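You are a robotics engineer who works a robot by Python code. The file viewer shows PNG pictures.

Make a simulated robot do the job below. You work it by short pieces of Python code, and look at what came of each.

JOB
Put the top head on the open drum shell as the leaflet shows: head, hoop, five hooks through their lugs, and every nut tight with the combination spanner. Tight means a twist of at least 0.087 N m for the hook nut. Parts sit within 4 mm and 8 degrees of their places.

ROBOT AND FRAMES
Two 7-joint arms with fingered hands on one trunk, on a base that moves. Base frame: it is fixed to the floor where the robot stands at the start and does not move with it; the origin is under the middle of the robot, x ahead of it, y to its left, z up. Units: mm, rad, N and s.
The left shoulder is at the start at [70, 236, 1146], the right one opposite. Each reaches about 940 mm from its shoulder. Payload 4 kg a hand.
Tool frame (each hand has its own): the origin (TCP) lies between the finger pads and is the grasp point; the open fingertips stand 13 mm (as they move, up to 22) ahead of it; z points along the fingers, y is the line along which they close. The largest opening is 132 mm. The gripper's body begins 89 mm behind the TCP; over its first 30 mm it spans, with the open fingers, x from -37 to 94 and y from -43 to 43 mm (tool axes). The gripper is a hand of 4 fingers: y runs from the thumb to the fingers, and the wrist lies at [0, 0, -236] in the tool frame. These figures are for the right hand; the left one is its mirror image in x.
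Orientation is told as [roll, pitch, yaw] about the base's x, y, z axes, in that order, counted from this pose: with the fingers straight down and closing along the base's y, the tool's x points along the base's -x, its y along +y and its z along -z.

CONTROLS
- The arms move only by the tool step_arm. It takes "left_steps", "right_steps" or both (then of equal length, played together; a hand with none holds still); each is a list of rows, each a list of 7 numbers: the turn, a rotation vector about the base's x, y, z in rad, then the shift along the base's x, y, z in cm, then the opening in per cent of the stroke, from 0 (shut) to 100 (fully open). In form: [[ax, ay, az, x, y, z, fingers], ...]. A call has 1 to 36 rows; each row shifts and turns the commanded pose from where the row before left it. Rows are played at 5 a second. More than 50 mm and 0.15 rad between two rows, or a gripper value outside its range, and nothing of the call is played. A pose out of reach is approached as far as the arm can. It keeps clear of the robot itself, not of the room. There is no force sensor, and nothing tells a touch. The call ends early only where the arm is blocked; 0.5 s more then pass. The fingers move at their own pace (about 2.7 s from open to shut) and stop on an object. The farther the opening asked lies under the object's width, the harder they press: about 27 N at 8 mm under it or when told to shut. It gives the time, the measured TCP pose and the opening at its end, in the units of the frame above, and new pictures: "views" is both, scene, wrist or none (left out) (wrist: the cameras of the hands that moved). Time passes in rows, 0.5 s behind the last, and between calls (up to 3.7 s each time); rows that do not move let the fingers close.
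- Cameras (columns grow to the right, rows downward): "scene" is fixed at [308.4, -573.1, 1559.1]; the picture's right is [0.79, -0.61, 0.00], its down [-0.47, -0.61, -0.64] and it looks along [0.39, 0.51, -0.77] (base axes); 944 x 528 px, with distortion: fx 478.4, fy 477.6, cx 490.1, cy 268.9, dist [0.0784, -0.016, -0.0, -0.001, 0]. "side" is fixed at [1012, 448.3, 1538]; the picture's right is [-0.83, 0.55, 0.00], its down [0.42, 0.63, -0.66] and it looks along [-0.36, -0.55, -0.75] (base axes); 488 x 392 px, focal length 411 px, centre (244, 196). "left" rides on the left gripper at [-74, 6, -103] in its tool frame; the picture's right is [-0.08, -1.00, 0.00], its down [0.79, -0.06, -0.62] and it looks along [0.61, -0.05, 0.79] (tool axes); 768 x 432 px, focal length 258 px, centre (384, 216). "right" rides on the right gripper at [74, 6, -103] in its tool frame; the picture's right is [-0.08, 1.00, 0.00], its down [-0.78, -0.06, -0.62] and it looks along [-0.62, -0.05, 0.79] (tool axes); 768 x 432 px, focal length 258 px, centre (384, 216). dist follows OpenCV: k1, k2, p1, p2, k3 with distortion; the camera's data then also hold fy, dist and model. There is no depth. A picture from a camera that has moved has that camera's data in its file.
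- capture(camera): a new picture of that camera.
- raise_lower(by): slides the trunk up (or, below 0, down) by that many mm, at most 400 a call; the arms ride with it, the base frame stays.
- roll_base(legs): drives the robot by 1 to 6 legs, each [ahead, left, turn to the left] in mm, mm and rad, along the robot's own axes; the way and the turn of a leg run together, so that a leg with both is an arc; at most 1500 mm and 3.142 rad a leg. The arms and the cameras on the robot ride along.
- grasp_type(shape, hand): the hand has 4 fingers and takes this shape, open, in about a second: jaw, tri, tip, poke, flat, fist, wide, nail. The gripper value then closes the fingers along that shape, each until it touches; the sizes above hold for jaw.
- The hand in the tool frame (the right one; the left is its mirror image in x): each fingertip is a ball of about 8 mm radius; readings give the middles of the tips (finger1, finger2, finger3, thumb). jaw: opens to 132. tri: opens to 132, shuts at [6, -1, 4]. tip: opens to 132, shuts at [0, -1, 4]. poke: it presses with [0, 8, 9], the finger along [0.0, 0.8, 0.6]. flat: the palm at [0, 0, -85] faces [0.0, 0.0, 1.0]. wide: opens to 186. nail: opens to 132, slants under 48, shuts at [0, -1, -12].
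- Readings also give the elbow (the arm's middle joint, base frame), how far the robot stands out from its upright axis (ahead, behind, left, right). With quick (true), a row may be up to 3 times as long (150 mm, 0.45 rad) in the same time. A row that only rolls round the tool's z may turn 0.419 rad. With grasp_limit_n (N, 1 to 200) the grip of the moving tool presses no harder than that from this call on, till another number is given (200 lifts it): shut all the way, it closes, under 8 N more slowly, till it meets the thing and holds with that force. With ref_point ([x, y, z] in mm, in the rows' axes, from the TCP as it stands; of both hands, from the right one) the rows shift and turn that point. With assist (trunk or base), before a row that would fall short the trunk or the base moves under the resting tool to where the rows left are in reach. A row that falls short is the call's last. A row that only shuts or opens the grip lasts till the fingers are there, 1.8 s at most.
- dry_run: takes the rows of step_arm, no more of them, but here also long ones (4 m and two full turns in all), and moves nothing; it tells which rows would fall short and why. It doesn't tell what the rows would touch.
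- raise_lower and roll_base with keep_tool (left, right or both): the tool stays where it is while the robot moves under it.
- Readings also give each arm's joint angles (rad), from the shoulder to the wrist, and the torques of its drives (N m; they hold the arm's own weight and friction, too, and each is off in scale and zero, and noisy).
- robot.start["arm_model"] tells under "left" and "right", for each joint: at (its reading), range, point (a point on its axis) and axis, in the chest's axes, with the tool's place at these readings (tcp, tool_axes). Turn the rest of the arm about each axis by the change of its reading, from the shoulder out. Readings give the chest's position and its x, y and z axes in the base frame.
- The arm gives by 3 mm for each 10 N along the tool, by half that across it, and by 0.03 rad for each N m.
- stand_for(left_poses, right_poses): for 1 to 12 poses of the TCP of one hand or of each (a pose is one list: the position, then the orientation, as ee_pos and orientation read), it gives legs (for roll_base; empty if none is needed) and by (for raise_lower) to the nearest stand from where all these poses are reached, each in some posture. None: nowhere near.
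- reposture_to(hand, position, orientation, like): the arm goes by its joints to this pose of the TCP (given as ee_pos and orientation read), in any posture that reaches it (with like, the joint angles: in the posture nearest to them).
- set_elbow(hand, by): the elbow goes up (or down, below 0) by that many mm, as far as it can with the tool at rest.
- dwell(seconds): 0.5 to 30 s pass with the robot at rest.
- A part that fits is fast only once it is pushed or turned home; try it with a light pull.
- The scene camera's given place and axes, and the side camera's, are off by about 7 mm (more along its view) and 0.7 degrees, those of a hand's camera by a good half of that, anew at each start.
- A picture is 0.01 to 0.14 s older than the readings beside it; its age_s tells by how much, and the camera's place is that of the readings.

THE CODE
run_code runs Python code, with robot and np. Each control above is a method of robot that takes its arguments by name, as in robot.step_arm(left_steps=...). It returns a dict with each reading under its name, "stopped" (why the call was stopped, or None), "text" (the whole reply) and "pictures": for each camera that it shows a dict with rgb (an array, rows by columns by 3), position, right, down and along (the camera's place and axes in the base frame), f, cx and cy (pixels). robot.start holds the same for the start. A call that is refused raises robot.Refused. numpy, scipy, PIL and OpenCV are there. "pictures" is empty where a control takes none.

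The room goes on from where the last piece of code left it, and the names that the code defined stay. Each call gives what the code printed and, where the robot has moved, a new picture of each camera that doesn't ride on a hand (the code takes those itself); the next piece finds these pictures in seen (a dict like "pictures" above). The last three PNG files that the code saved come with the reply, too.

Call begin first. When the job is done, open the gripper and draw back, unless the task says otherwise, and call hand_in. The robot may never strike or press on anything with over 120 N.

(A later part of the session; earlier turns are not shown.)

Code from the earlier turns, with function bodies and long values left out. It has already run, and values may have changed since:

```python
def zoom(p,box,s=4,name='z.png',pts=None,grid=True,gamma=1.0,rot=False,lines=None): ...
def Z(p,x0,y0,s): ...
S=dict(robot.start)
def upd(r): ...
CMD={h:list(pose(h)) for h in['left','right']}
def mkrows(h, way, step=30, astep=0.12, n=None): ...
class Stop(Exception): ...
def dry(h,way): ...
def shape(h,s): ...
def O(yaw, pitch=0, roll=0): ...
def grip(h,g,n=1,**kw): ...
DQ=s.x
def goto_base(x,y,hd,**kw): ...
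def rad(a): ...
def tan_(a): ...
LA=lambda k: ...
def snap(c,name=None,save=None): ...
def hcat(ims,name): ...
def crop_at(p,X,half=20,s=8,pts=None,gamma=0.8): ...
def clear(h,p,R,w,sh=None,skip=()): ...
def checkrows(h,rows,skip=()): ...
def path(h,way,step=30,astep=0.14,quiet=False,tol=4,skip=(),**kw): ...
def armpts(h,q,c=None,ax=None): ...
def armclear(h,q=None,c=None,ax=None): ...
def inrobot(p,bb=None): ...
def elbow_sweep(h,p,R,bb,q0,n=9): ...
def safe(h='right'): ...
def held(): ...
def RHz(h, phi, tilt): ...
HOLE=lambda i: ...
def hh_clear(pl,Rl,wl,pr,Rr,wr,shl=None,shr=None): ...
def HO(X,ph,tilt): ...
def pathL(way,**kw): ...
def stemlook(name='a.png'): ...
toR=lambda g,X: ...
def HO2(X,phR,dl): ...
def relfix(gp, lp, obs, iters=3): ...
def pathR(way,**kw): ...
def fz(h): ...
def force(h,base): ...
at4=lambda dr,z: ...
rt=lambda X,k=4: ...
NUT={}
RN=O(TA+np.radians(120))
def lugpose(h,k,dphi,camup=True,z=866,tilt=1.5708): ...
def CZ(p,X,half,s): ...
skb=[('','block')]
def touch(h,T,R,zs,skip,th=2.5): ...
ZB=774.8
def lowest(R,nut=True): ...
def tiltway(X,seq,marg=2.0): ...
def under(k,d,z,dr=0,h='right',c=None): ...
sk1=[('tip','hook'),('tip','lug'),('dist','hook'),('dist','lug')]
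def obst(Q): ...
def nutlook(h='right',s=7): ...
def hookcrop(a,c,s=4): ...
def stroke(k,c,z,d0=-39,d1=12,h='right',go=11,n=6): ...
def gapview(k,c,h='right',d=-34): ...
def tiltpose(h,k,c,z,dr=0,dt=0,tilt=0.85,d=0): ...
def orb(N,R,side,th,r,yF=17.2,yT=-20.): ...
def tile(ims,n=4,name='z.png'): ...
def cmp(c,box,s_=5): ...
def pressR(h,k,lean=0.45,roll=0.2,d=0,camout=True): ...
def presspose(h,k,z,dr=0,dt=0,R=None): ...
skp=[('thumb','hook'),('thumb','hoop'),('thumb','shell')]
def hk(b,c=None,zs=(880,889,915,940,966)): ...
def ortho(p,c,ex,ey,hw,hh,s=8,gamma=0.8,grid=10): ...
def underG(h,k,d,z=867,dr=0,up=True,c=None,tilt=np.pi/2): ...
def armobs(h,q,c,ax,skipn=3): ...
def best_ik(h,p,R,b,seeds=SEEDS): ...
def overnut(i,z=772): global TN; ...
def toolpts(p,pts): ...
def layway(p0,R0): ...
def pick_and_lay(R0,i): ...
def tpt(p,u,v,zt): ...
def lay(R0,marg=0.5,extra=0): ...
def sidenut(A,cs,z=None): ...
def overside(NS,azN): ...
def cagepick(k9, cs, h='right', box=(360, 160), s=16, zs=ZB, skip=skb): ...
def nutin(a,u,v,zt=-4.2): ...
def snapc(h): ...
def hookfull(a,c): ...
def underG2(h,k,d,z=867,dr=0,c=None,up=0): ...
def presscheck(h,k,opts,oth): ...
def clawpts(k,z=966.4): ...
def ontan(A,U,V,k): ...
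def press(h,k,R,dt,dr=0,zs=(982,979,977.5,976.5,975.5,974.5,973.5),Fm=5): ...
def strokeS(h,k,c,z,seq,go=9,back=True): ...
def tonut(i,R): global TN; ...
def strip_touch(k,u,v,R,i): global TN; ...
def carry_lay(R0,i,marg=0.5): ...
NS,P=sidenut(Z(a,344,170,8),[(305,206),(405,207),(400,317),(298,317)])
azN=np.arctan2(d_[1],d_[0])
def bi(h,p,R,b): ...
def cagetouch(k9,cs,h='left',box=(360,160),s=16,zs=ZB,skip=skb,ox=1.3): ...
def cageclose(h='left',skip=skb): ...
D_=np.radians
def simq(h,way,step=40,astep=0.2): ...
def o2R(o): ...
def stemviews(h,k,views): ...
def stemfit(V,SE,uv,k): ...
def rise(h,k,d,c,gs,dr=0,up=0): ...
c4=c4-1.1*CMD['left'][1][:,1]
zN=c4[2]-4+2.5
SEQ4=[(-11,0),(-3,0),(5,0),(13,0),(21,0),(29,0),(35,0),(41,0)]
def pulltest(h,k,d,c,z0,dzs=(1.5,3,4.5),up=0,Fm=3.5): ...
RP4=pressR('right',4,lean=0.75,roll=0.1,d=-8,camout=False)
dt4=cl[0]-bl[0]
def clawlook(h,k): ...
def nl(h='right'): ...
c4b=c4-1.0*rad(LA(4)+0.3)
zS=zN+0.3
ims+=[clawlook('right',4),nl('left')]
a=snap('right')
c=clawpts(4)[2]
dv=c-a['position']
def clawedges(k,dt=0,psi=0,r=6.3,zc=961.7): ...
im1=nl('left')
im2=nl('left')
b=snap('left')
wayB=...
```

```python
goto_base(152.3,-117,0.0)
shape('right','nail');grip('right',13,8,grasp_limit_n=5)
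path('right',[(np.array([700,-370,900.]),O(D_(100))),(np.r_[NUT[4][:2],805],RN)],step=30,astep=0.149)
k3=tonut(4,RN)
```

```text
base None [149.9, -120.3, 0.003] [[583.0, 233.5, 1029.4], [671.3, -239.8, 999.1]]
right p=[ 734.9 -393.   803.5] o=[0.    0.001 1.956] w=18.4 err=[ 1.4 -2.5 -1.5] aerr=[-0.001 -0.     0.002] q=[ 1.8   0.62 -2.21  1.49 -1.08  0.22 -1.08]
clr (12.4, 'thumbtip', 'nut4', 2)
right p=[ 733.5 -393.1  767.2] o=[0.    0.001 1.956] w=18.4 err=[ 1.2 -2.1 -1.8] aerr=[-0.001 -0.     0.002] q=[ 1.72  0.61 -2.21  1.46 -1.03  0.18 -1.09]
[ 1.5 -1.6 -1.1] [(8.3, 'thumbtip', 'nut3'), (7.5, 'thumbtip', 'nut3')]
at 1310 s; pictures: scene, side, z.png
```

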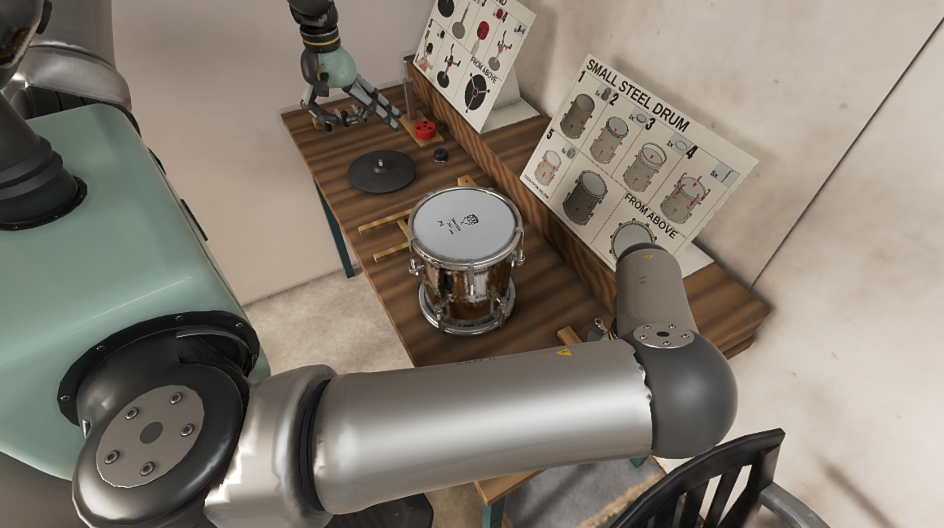

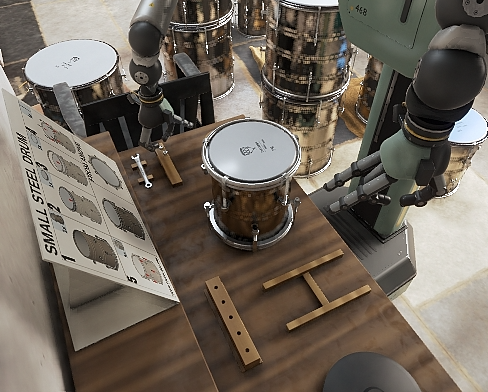

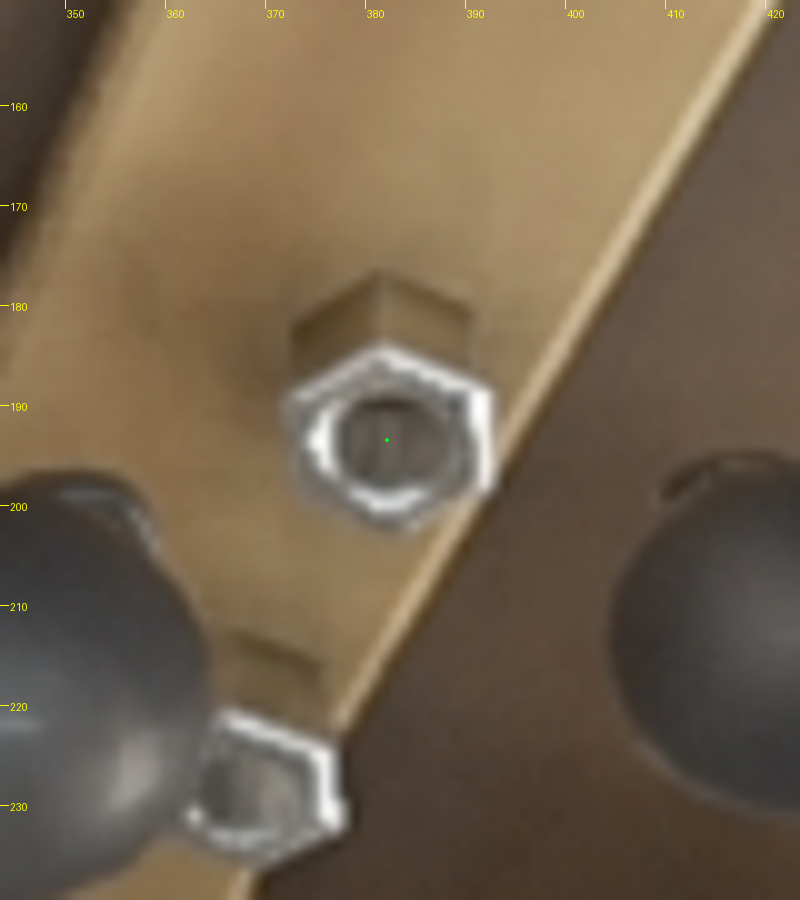

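```python
grip('right',10.5,2)
a=strip_touch(k3,382.6+1.0,193.4,RN,4);zoom(a,(344,170,424,250),6,'y.png',gamma=0.7)
a=carry_lay(RN,4,marg=1.0)
```

```text
[ 0.005 -0.615  6.371]
760 [  1.2  -0.6 759.7] [-0. -0. -0.]
756 [  1.7  -1.2 757.1] [-1.5 -0.2  2.6]
754 [  0.9  -0.5 754.1] [-1.8  0.6  1.6]
753 [  1.3  -0.7 753.4] [-0.9  0.2  1.1]
752 [  1.1   0.5 752. ] [-0.8  0.8  0.1]
751 [  1.    0.2 751.5] [ 1.   0.2 -1.5]
750 [  1.3  -0.2 751.7] [-0.8  0.8  3.5]
27 (8.5, 'box', 'table', 26)
every row is in reach
right fingertips at the last pose, as 
w 8.1
w 4.8 [ 598.116 -307.331  782.962] [ 597.125 -304.996  782.37 ]
at 1323 s; pictures: scene, side, y.png, z.png
```

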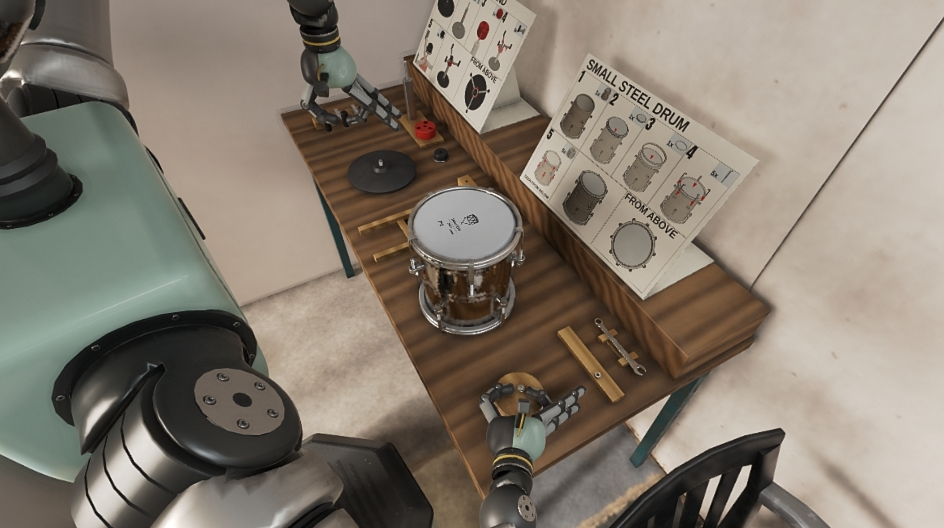

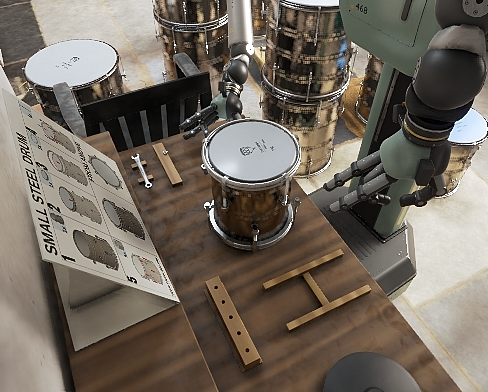

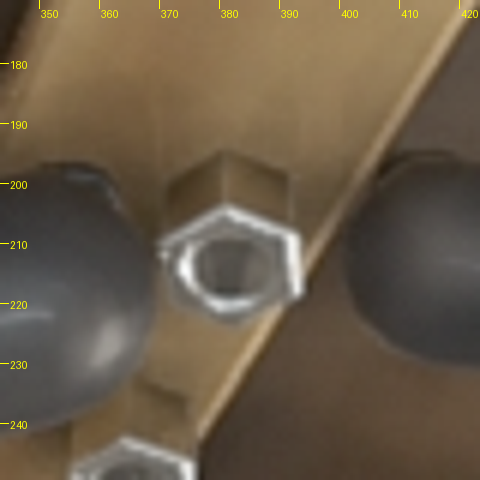

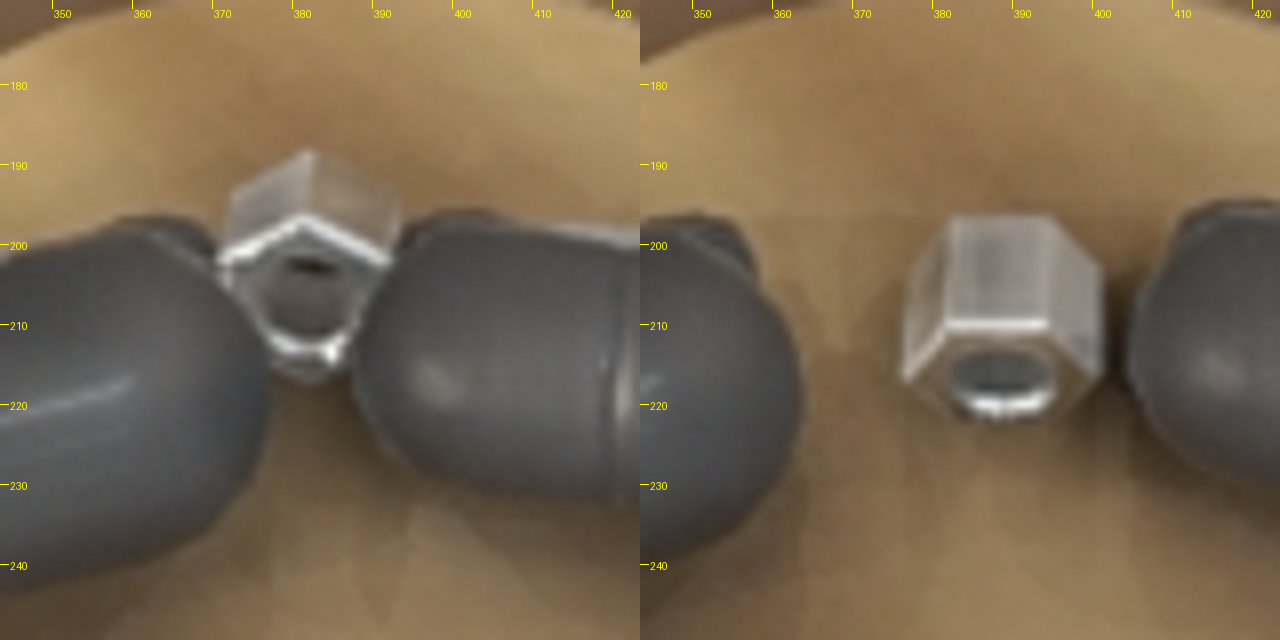

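```python
def handoff(a,cs):
    global NS,azN
    NS,P=sidenut(Z(a,344,170,8),cs);d_=P[0]+P[1]-P[2]-P[3];azN=np.arctan2(d_[1],d_[0]);print(NS,np.degrees(azN),np.linalg.norm(d_)/2)
    p0=CMD['right'][0]
    path('right',[(p0+[0,0,18],None,14),(p0+[0,0,40],RHz('right',np.radians(75),0.8),14),(p0+[0,-30,120],RHz('right',np.radians(115),0.3),14),(np.array([560,-520,1000.]),O(-0.3),14)],step=30,astep=0.149,skip=skb,quiet=True)
    goto_base(120,-130,-0.15);grip('left',14,2,grasp_limit_n=5)
    RL=O(azN+np.pi);way=[(np.array([540,-50,1050.]),O(np.radians(205))),(np.array([570,-260,1020.]),O(np.radians(215))),(np.r_[NS[:2],860],RL),(np.r_[NS[:2],ZB+16],RL)]
    tx=dry('left',way);print(tx[:60])
    if not tx.startswith('every'):raise Stop()
    pathL(way,step=35,skip=skb);upd(robot.dwell(seconds=0.5))
    k9=snap('left');print(np.round(k9['tp']-CMD['left'][0],1));zoom(k9,(370,166,418,214),16,'z.png',gamma=0.8);return k9
k9=handoff(a,[(312,215),(410,215),(408,326),(306,326)])
```

```text
[ 596.441 -310.906  786.1  ] 41.736228087007696 8.104778067497422
base None [120.5, -125.0, -0.15] [[601.2, 151.6, 1030.7], [467.5, -589.9, 1000.0]]
every row is in reach
left fingertips at the last pose, as n
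hand-hand (102.3, 'cam', 'sparetip')
left p=[ 595.2 -309.8  790.7] o=[ 0.001  0.002 -2.416] w=17.9 err=[-1.2  1.1 -0.1] aerr=[ 0.001 -0.002 -0.003] q=[ 1.74 -0.22 -2.12  1.32 -1.03  0.29  2.45]
[-1.1  1.4 -0.2]
at 1337 s; pictures: scene, side, z.png
```

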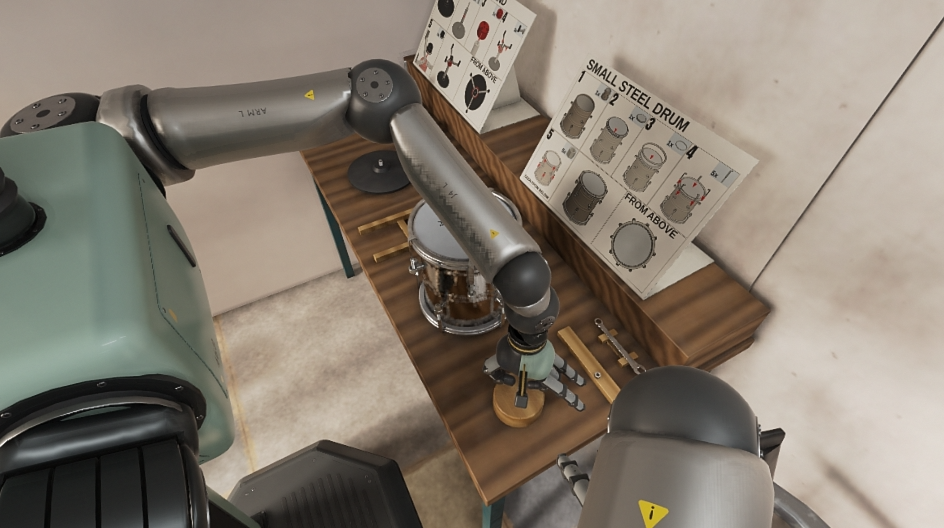

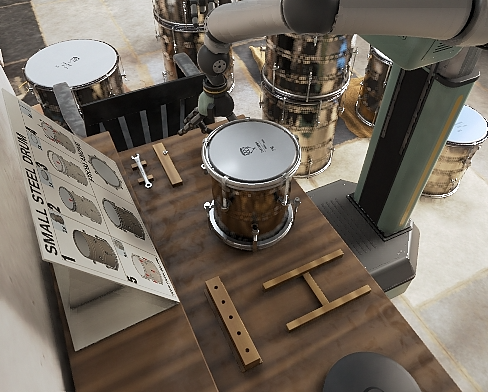

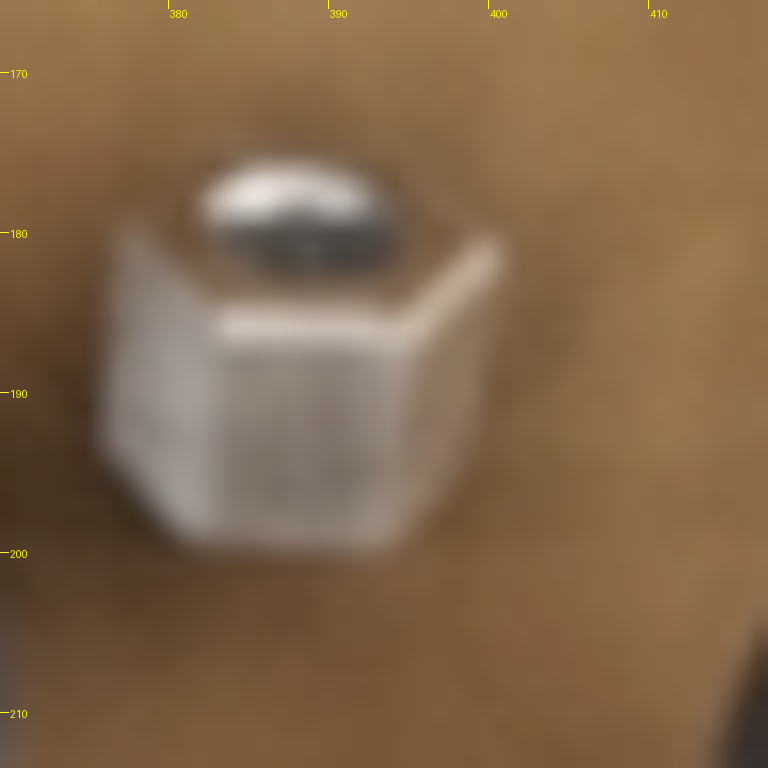

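```python
a=cagetouch(k9,[(215,317),(410,322),(393,553),(198,549)],box=(370,166),ox=0.9)
```

```text
tool [1.5 1.8 4.8] [-1.359 -2.523] 8.537991682871064 6.0267845080699525
780.8 [ -0.5   1.8 780.8] [-0. -0. -0.]
776.8 [ -1.4   1.9 777. ] [-1.3 -1.1  0.1]
774.8 [  0.4   2.  774.6] [-1.   0.3  0.8]
773.3 [ -1.9   2.7 773.5] [-1.  -1.   1.1]
772.3 [ -0.9   2.4 772.8] [-1.1  1.4  4.5]
at 1340 s; pictures: scene, side, z.png
```

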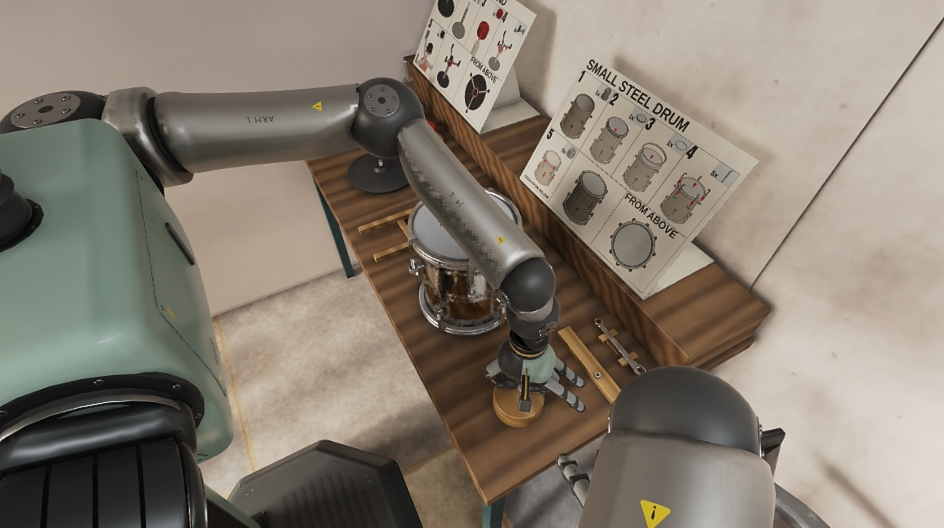

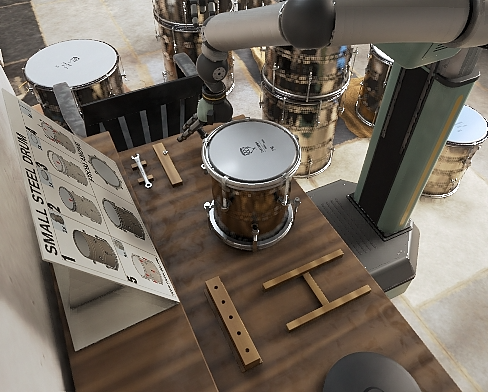

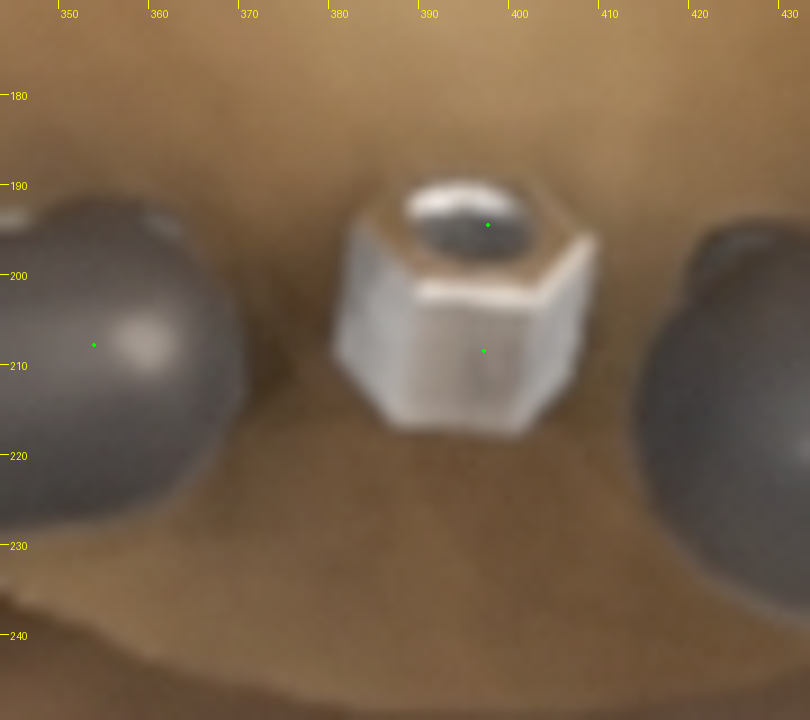

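```python
p0,Rc=CMD['left']
path('left',[(p0+[0,0,3],Rc),(p0+[0,0,3]-1.0*Rc[:,0],Rc),(p0+[0,0,0.3]-1.0*Rc[:,0],Rc)],step=3,quiet=True,skip=skb)
a=cageclose()
```

```text
7.4 [[0.7, 9.3, -11.7], [1.3, -12.4, -14.0]]
3.8 [[0.3, 9.9, -10.9], [-0.5, -12.2, -13.4]]
4.2
at 1357 s; pictures: scene, side, z.png
```

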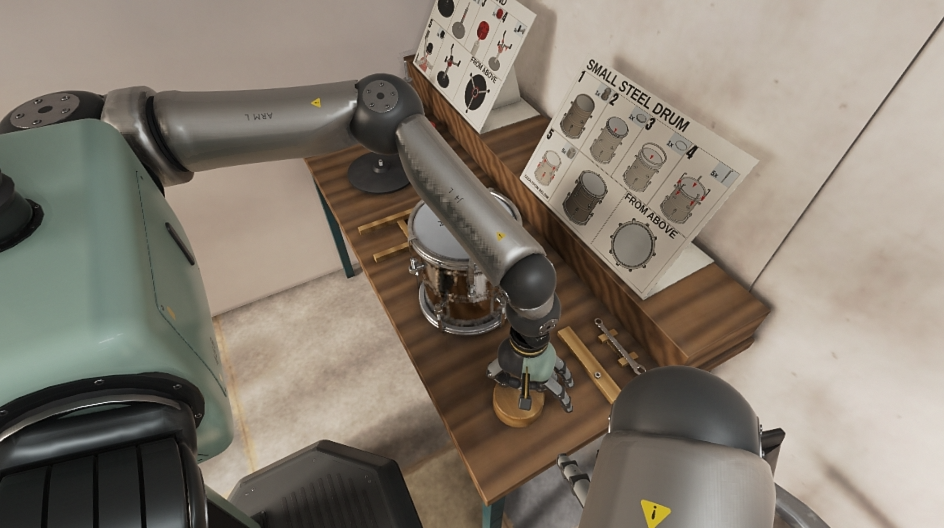

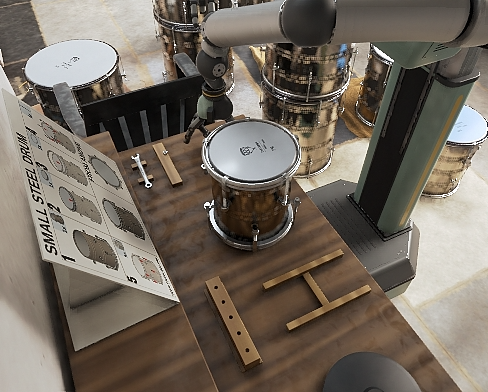

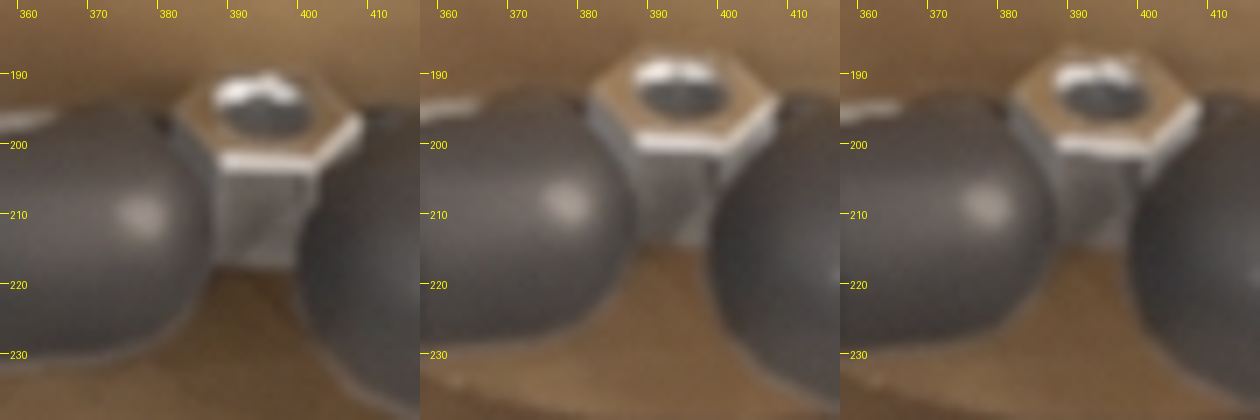

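```python
NC=nutin(a,394.9,192.0);print(NC)
p0=CMD['left'][0]
def around(h,azd,phd,r,z):
    R=RHz(h,D_(phd),np.pi/2);return np.r_[DQ[:2],z]+r*rad(D_(azd))-R@NC,R
wayL=[(p0+[0,0,40],None),(np.array([570,-270,930.]),None),(np.array([540,-150,1020.]),O(D_(228))),(np.array([620,60,1020.]),O(D_(245))),(np.array([620,130,980.]),RHz('left',D_(255),0.4)),(np.array([610,125,920.]),RHz('left',D_(275),0.8)),(np.array([590,100,880.]),RHz('left',D_(292),1.26)),around('left',130,310,150,862),around('left',150,325,145,860),underG2('left',0,-10,860,30)]
tx=dry('left',wayL+[underG2('left',0,15,860,22),underG2('left',0,41,860,22)]);print(tx[:300]);rows,e=mkrows('left',wayL,25,0.13);print(checkrows('left',rows),len(rows),simq('left',wayL))
print([(d,clear('left',*underG2('left',0,d,870),3,skip=sk1)) for d in(-16,-12,40,45)])
for dd,co,ln in[(-90,True,.6),(-90,False,.6),(-110,True,.6),(-70,True,.6)]:print(dd,co,bi('right',*presspose('right',0,976,R=pressR('right',0,ln,.1,dd,co)),(120,-125,-0.15,1200)))
```

```text
[-1.044 -0.349 -4.2  ]
every row is in reach
left fingertips at the last pose, as now bent (base frame): [[495.0, 23.0, 882.0], [521.0, -45.0, 859.0], [496.0, 24.0, 836.0], [530.0, -65.0, 859.0]]
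(20.4, 'sparetip', 'low4', 45) 46 ((0.18, 5, 29), (69, 'hrest', 24), array([-0.08,  0.9 , -1.43,  2.24,  1.26,  0.04,  1.8 ]))
[(-16, (2.2, 'sparedist', 'low4')), (-12, (3.7, 'sparedist', 'low4')), (40, (6.1, 'thumbdist', 'shell')), (45, (3.2, 'thumbdist', 'shell'))]
-90 True (0.32, 7, (66, 'hoop'), [2.2, 0.1, -2.2, 2.0, -0.3, 0.1, -2.7])
-90 False (0.5, 5, (70, 'hoop'), [1.7, 0.3, -1.6, 2.0, -1.0, 0.1, 0.2])
-110 True (0.41, 4, (70, 'hoop'), [1.9, 0.2, -1.7, 2.1, -1.0, -0.3, -2.4])
-70 True (0.17, 7, (66, 'hoop'), [1.5, 0.3, -1.4, 1.8, -1.2, 0.1, 2.8])
at 1357 s; pictures: scene, side
```

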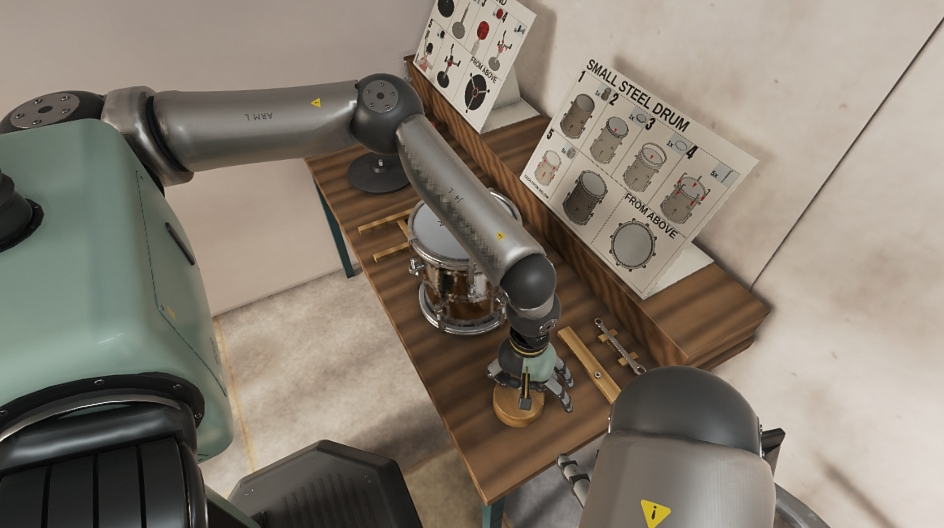

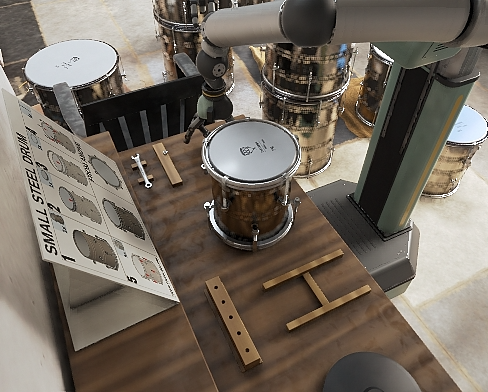

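```python
pathL(wayL,step=25,astep=0.13);print(S['left_grip_width'],S['left_elbow'])
V,SE=stemviews('left',0,[(38,20,858),(15,20,858),(-10,20,858),(-10,9,860)])
```

```text
hand-hand (111.4, 'cam', 'sparetip')
left p=[525.7 -31.9 859.5] o=[ 1.07  -1.57  -1.437] w=4.8 err=[-1.9  0.4  0.5] aerr=[0.001 0.    0.003] q=[ 0.18  0.89 -1.76  2.24  1.47 -0.    1.81]
4.8 [298.1, 340.4, 951.4]
[-0.4  0.8  0.1] 4.8 [-0.36 -0.08 -0.96  1.91  1.47  0.32  1.36]
[0.6 2.  0. ] 3.7 [-0.52  0.28 -0.89  2.16  1.09  0.19  1.42]
[-0.1  2.8 -1.1] 3.7 [-0.52  0.74 -0.82  2.26  0.83  0.1   1.73]
[0.1 2.7 0.6] 3.7 [-0.5   0.73 -0.81  2.26  0.81  0.07  1.73]
at 1377 s; pictures: scene, side, z.png
```

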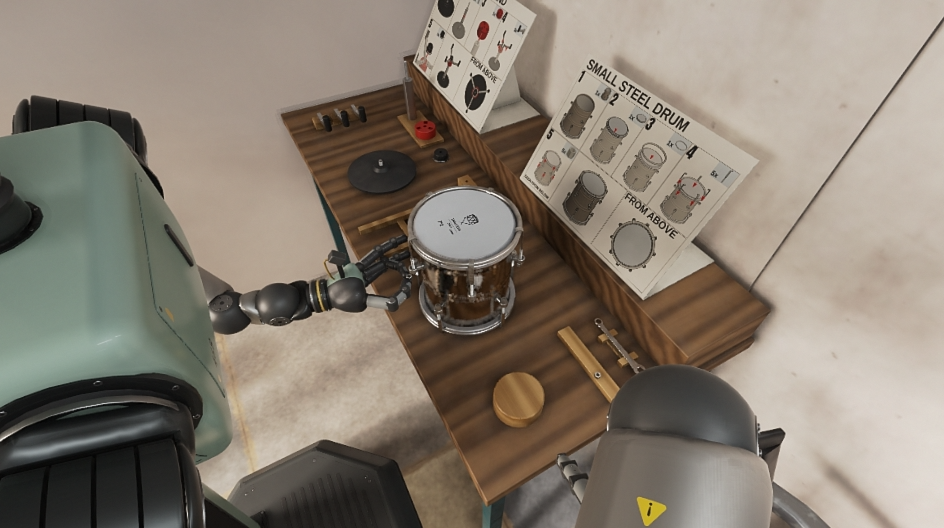

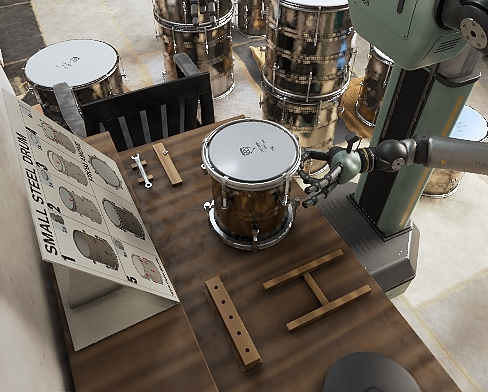

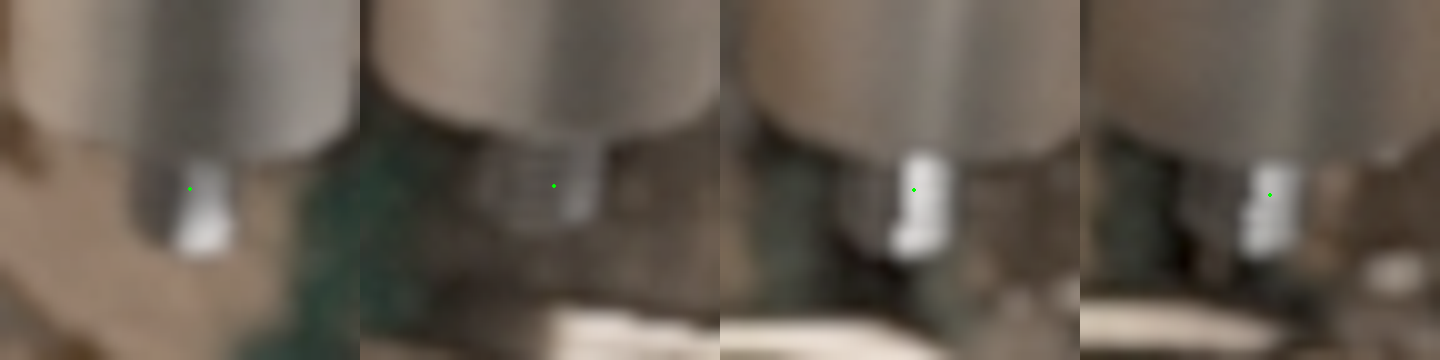

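```python
Xm,Xc=stemfit(V,SE,[(183,234),(177,214),(172,238),(156,234)],0);c0_=Xc.copy()
shape('right','tip');grip('right',24,3,grasp_limit_n=200)
presscheck('right',0,[(-90,False,.6),(-70,False,.6),(-50,False,.6)],[underG2('left',0,d,870,0,c0_) for d in(-11,15,41)])
RP0=pressR('right',0,lean=0.6,roll=0.1,d=-70,camout=False)
way=[(np.array([560,-400,1040.]),O(D_(30))),(np.array([580,-150,1060.]),O(D_(90))),presspose('right',0,1030,R=RP0)]
print(dry('right',way+[presspose('right',0,976,R=RP0)])[:100],simq('right',way))
pathR(way,step=35,skip=skp);upd(robot.dwell(seconds=0.5));a1=snap('right')
pathR([presspose('right',0,992,R=RP0)],step=15,skip=skp);upd(robot.dwell(seconds=0.5));a=snap('right',save='r.png');print(np.round(a['tp']-CMD['right'][0],1))
hcat([crop_at(p,clawpts(0)[2],24,14,gamma=0.7,pts=clawedges(0)) for p in(a1,a)],'z.png')
```

```text
meas [552.8 -41.4 870.4] [array([ 0.1, -0.6]), array([-0.1,  1.1]), array([-0.5, -0.6]), array([0.5, 0.2])] [  1.2   0.6 -19.7]
cmd [550.8 -43.2 871.5] [array([ 0.3, -0.5]), array([-0.4,  0.2]), array([-0.5,  1.3]), array([ 0.8, -0.9])] [ -0.7  -1.2 -18.6]
[array([-1.3, -1.4]), array([-0.5, -1.4]), array([ 0.6, -2.1]), array([-1.4, -0.5])]
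-90 False 0.6 [ 2.09  0.24 -2.03  2.02 -0.44  0.24  0.37] 0.5 4 (7.6, 'cam', 'sparetip') (31.3, 'fintip', 'hook0')
-70 False 0.6 [ 2.06  0.22 -2.04  1.86 -0.45  0.54  0.  ] 0.52 3 (7.1, 'cam', 'sparetip') (32.0, 'fintip', 'hook0')
-50 False 0.6 [ 2.04  0.12 -2.05  1.67 -0.54  0.82 -0.38] 0.51 3 (25.3, 'cam', 'sparetip') (32.6, 'fintip', 'hoop')
every row is in reach
right fingertips at the last pose, as now bent (base frame): [[444.0, -93.0, 9 ((0.04, 5, 0), (120, 'hoop', 24), array([ 2.06,  0.27, -1.88,  1.85, -0.62,  0.61, -0.  ]))
hand-hand (100.1, 'cam', 'fintip')
right p=[ 536.2  -51.2 1033.6] o=[ 0.093 -0.6    1.729] w=33.3 err=[ 1.1 -0.5 -1.5] aerr=[ 0.001 -0.006  0.001] q=[ 2.08  0.27 -1.9   1.87 -0.59  0.6   0.01]
hand-hand (76.4, 'cam', 'fintip')
right p=[534.4 -51.2 996.7] o=[ 0.093 -0.6    1.729] w=33.3 err=[-0.7 -0.5 -0.4] aerr=[ 0.001 -0.006  0.001] q=[ 2.02  0.26 -1.93  1.88 -0.57  0.53 -0.02]
[ 1.  -0.1 -0.2]
at 1388 s; pictures: scene, side, r.png, z.png
```

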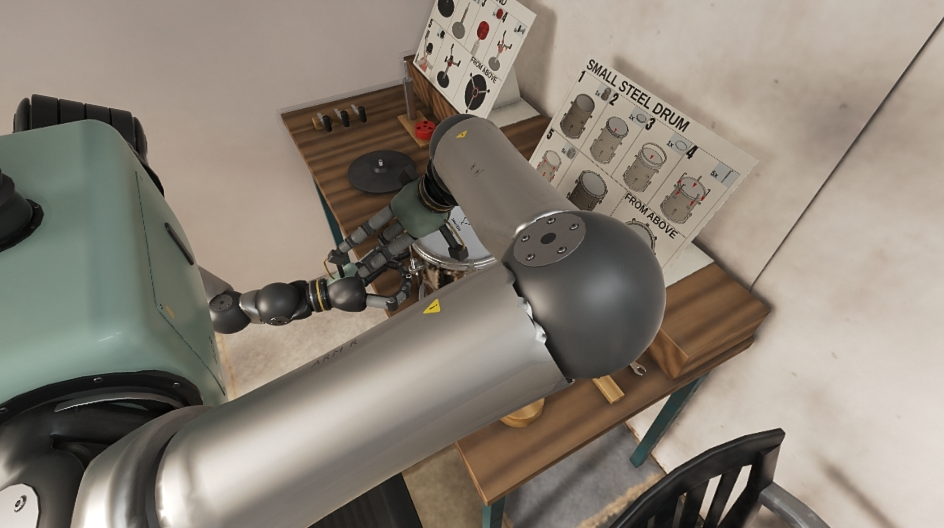

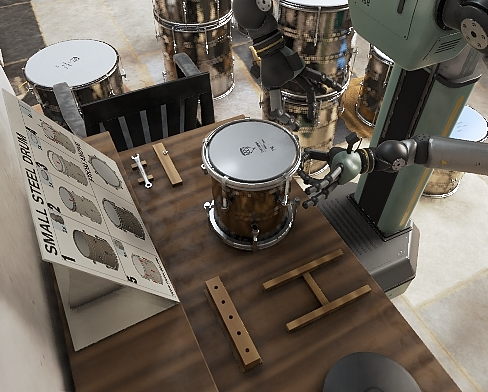

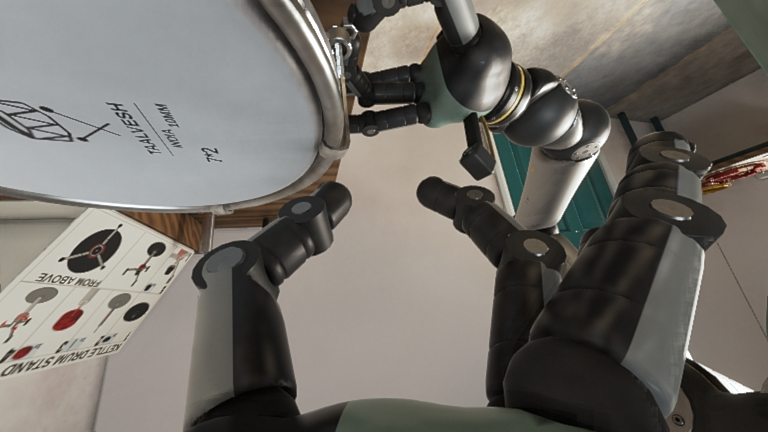

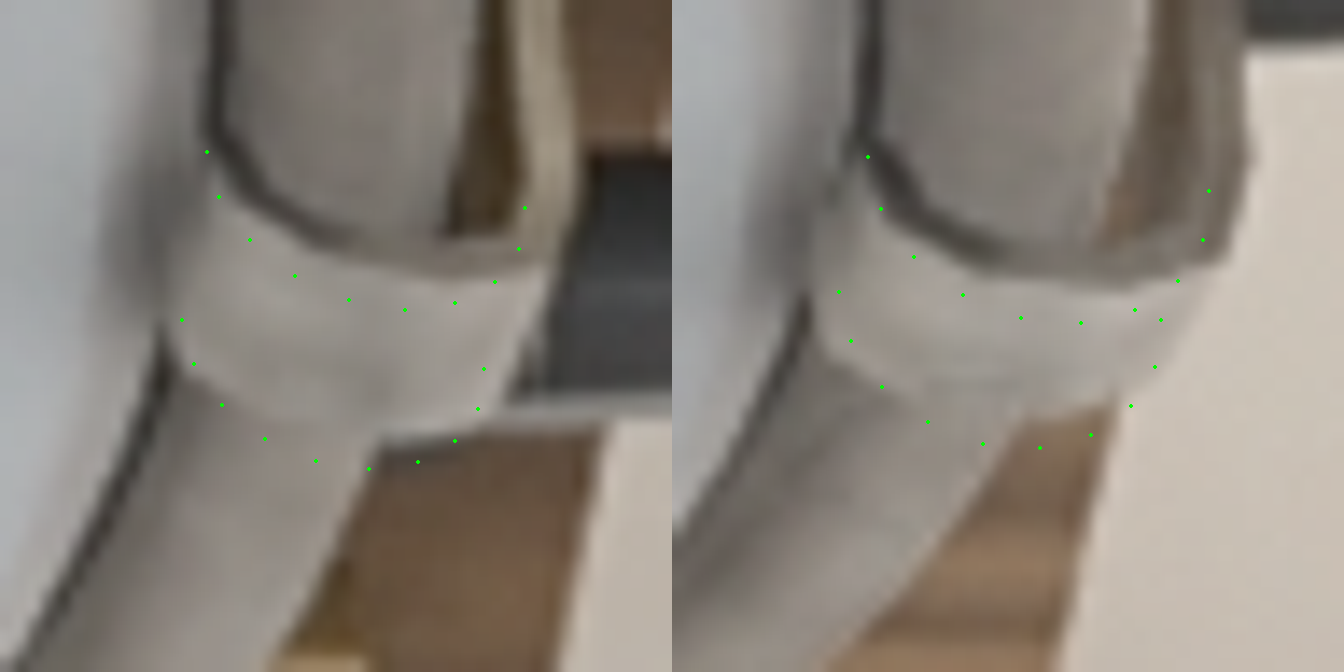

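```python
RP0=pressR('right',0,lean=0.6,roll=0.15,d=-55,camout=False)
presscheck('right',0,[(-55,False,.6)],[underG2('left',0,d,870,0,c0_) for d in(-11,0,15,28,41)])
pathR([presspose('right',0,988,R=RP0)],step=15,skip=skp,quiet=True)
a,z0=press('right',0,RP0,-0.8,0,Fm=5.5)
ims=[];W=[]
for d in(40,15,-10):
    pathL([underG2('left',0,d,c0_[2]-4-4.5,0,c0_)],step=3,astep=0.1,quiet=True,skip=sk1,tol=1,hh=8);upd(robot.dwell(seconds=0.5));W.append(snapc('left'));print(d,np.round(W[-1]['meas']['tp']-W[-1]['tp'],1));ims.append(zoom(W[-1],(378,168,414,204),11,None,gamma=0.7))
hcat(ims,'y.png')
```

```text
-55 False 0.6 [ 2.01  0.17 -2.01  1.72 -0.56  0.74 -0.3 ] 0.55 3 (18.1, 'cam', 'sparetip') (33.1, 'fintip', 'hook0')
hand-hand (79.5, 'cam', 'fintip')
982 [-0. -0. -0.] [ 0.5  2.4 -0.6]
979 [-1.3 -2.5  1.9] [ 1.2  2.1 -0.9]
977.5 [-0.  -0.6 -0.4] [1.1 2.1 0.6]
976.5 [-0.1 -1.4  1.7] [1.9 2.6 0.4]
975.5 [2.3 0.  4. ] [1.5 2.2 1.1]
974.5 [2.1 0.3 4.2] [1.8 2.1 2.3]
973.5 [1.4 0.1 7. ] [1.8 2.1 3.3]
hand-hand (29.9, 'cam', 'sparetip')
40 [1.5 2.7 0.1]
hand-hand (36.1, 'cam', 'sparetip')
15 [0.2 2.6 0.4]
hand-hand (59.1, 'cam', 'fintip')
REFUSED clearance (0.3, 'sparetip', 'low4', 4)
Traceback (most recent call last):
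  File "code302", line 7, in <module>
    pathL([underG2('left',0,d,c0_[2]-4-4.5,0,c0_)],step=3,astep=0.1,quiet=True,skip=sk1,tol=1,hh=8);upd(robot.dwell(seconds=0.5));W.append(snapc('left'));print(d,np.round(W[-1]['meas']['tp']-W[-1]['tp'],1));ims.append(zoom(W[-1],(378,168,414,204),11,None,gamma=0.7))
    ~~~~~^^^^^^^^^^^^^^^^^^^^^^^^^^^^^^^^^^^^^^^^^^^^^^^^^^^^^^^^^^^^^^^^^^^^^^^^^^^^^^^^^^^^^^^^^^
  File "code143", line 7, in pathL
    return path('left',way,**kw)
  File "code63", line 67, in path
    if c[0]<tol:print('REFUSED clearance',c);raise Stop()
                                             ^^^^^^^^^^^^
Stop
at 1398 s; pictures: scene, side, z.png
```

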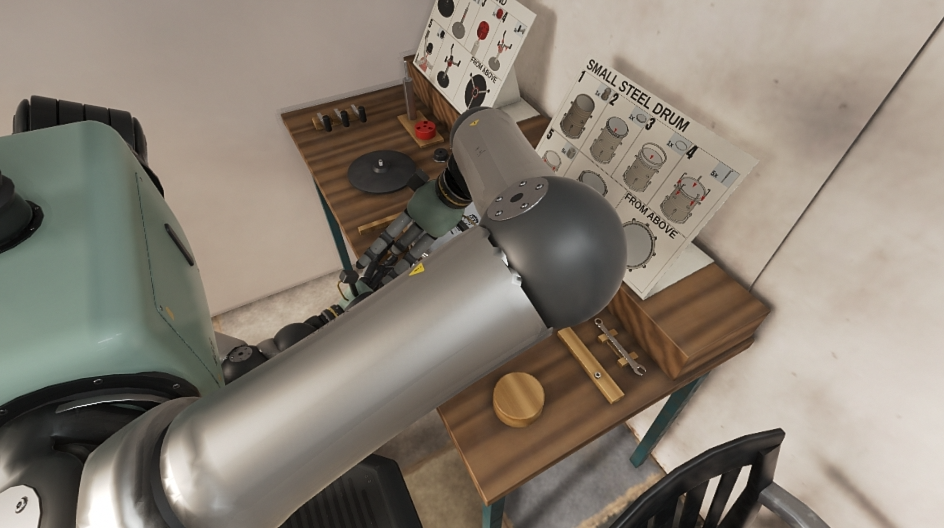

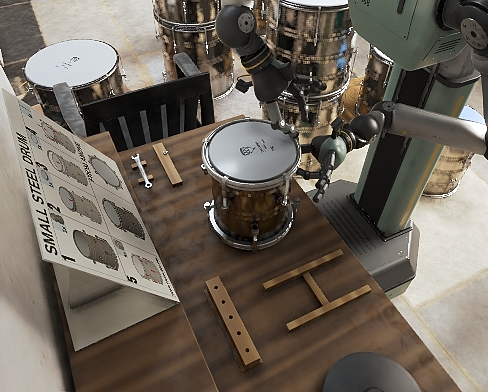

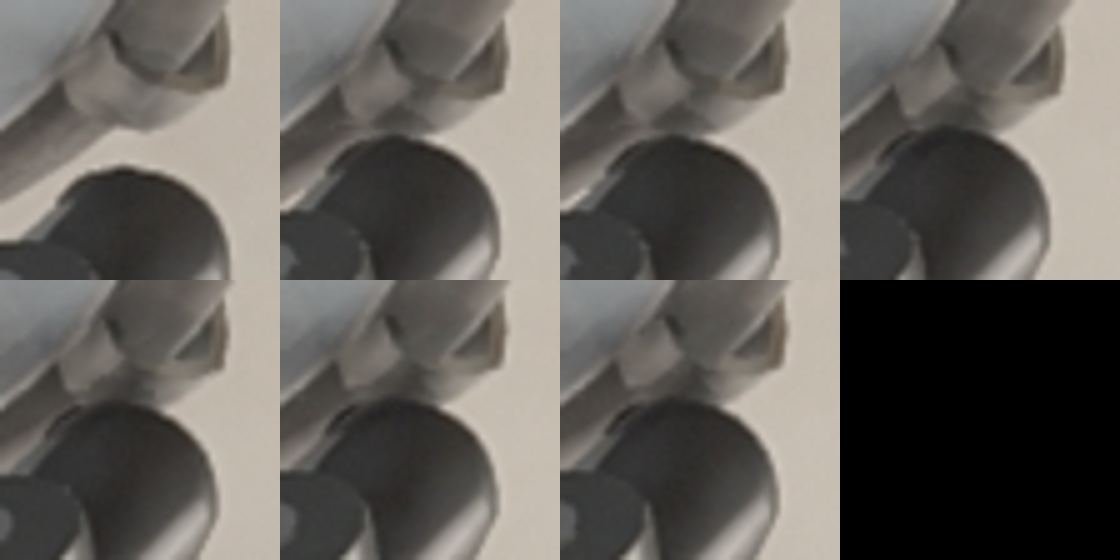

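```python
d=-5
pathL([underG2('left',0,d,c0_[2]-4-4.0,0,c0_)],step=3,astep=0.1,quiet=True,skip=sk1,tol=1,hh=8);upd(robot.dwell(seconds=0.5));W.append(snapc('left'));print(d,np.round(W[-1]['meas']['tp']-W[-1]['tp'],1));ims.append(zoom(W[-1],(378,168,414,204),11,None,gamma=0.7))
hcat(ims,'y.png')
```

```text
hand-hand (59.0, 'cam', 'fintip')
-5 [-0.1  1.5 -2. ]
at 1400 s; pictures: scene, side, y.png
```

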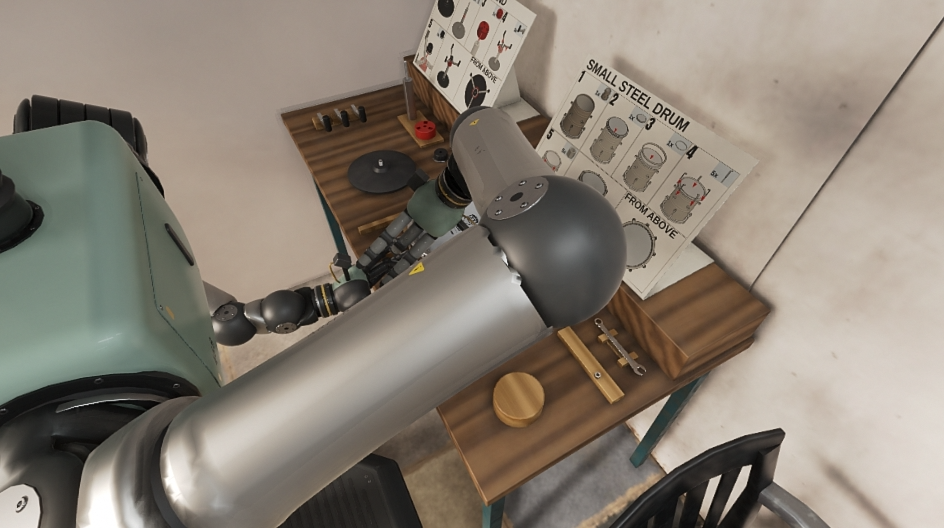

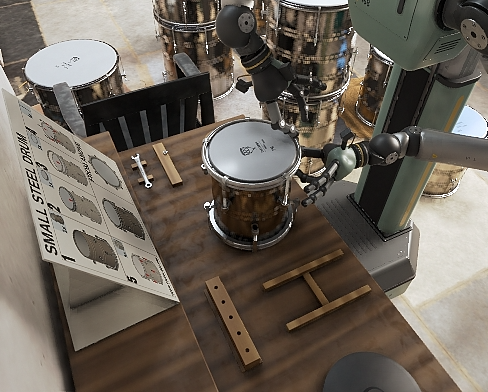

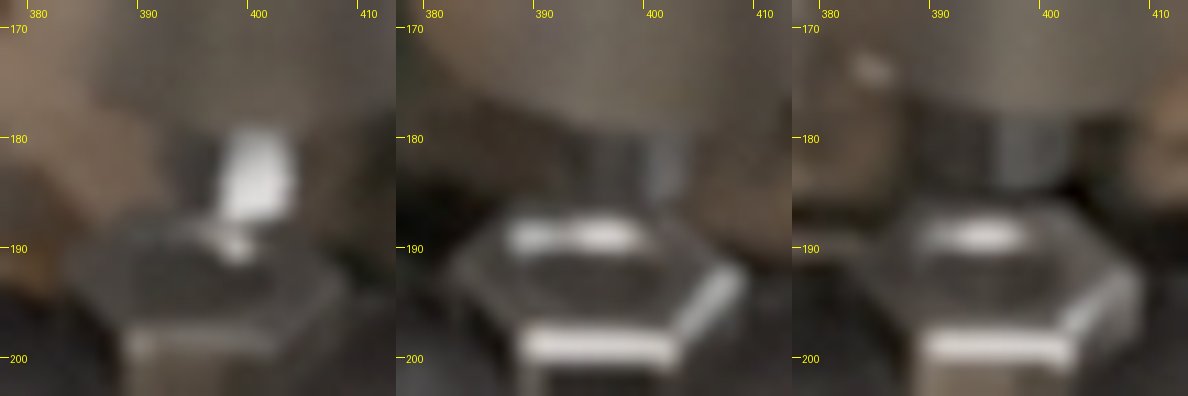

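```python
a=rise('left',0,-7,c0_,(2,0.5,-1,-2,-3))
```

```text
2 [ 0.6  3.7 -0.6] 3.7 [-0. -0. -0.]
0.5 [-1.5  2.5 -0.7] 3.7 [ 1.9 -1.1  0.2]
-1 [-0.3  2.7 -0.9] 3.7 [ 3.2 -1.9 -1.3]
-2 [-0.6  2.3 -1.7] 3.8 [ 2.1 -1.7 -2.2]
-3 [-0.6  2.7 -1. ] 3.8 [ 0.8 -0.1 -2.8]
at 1403 s; pictures: scene, side, z.png
```

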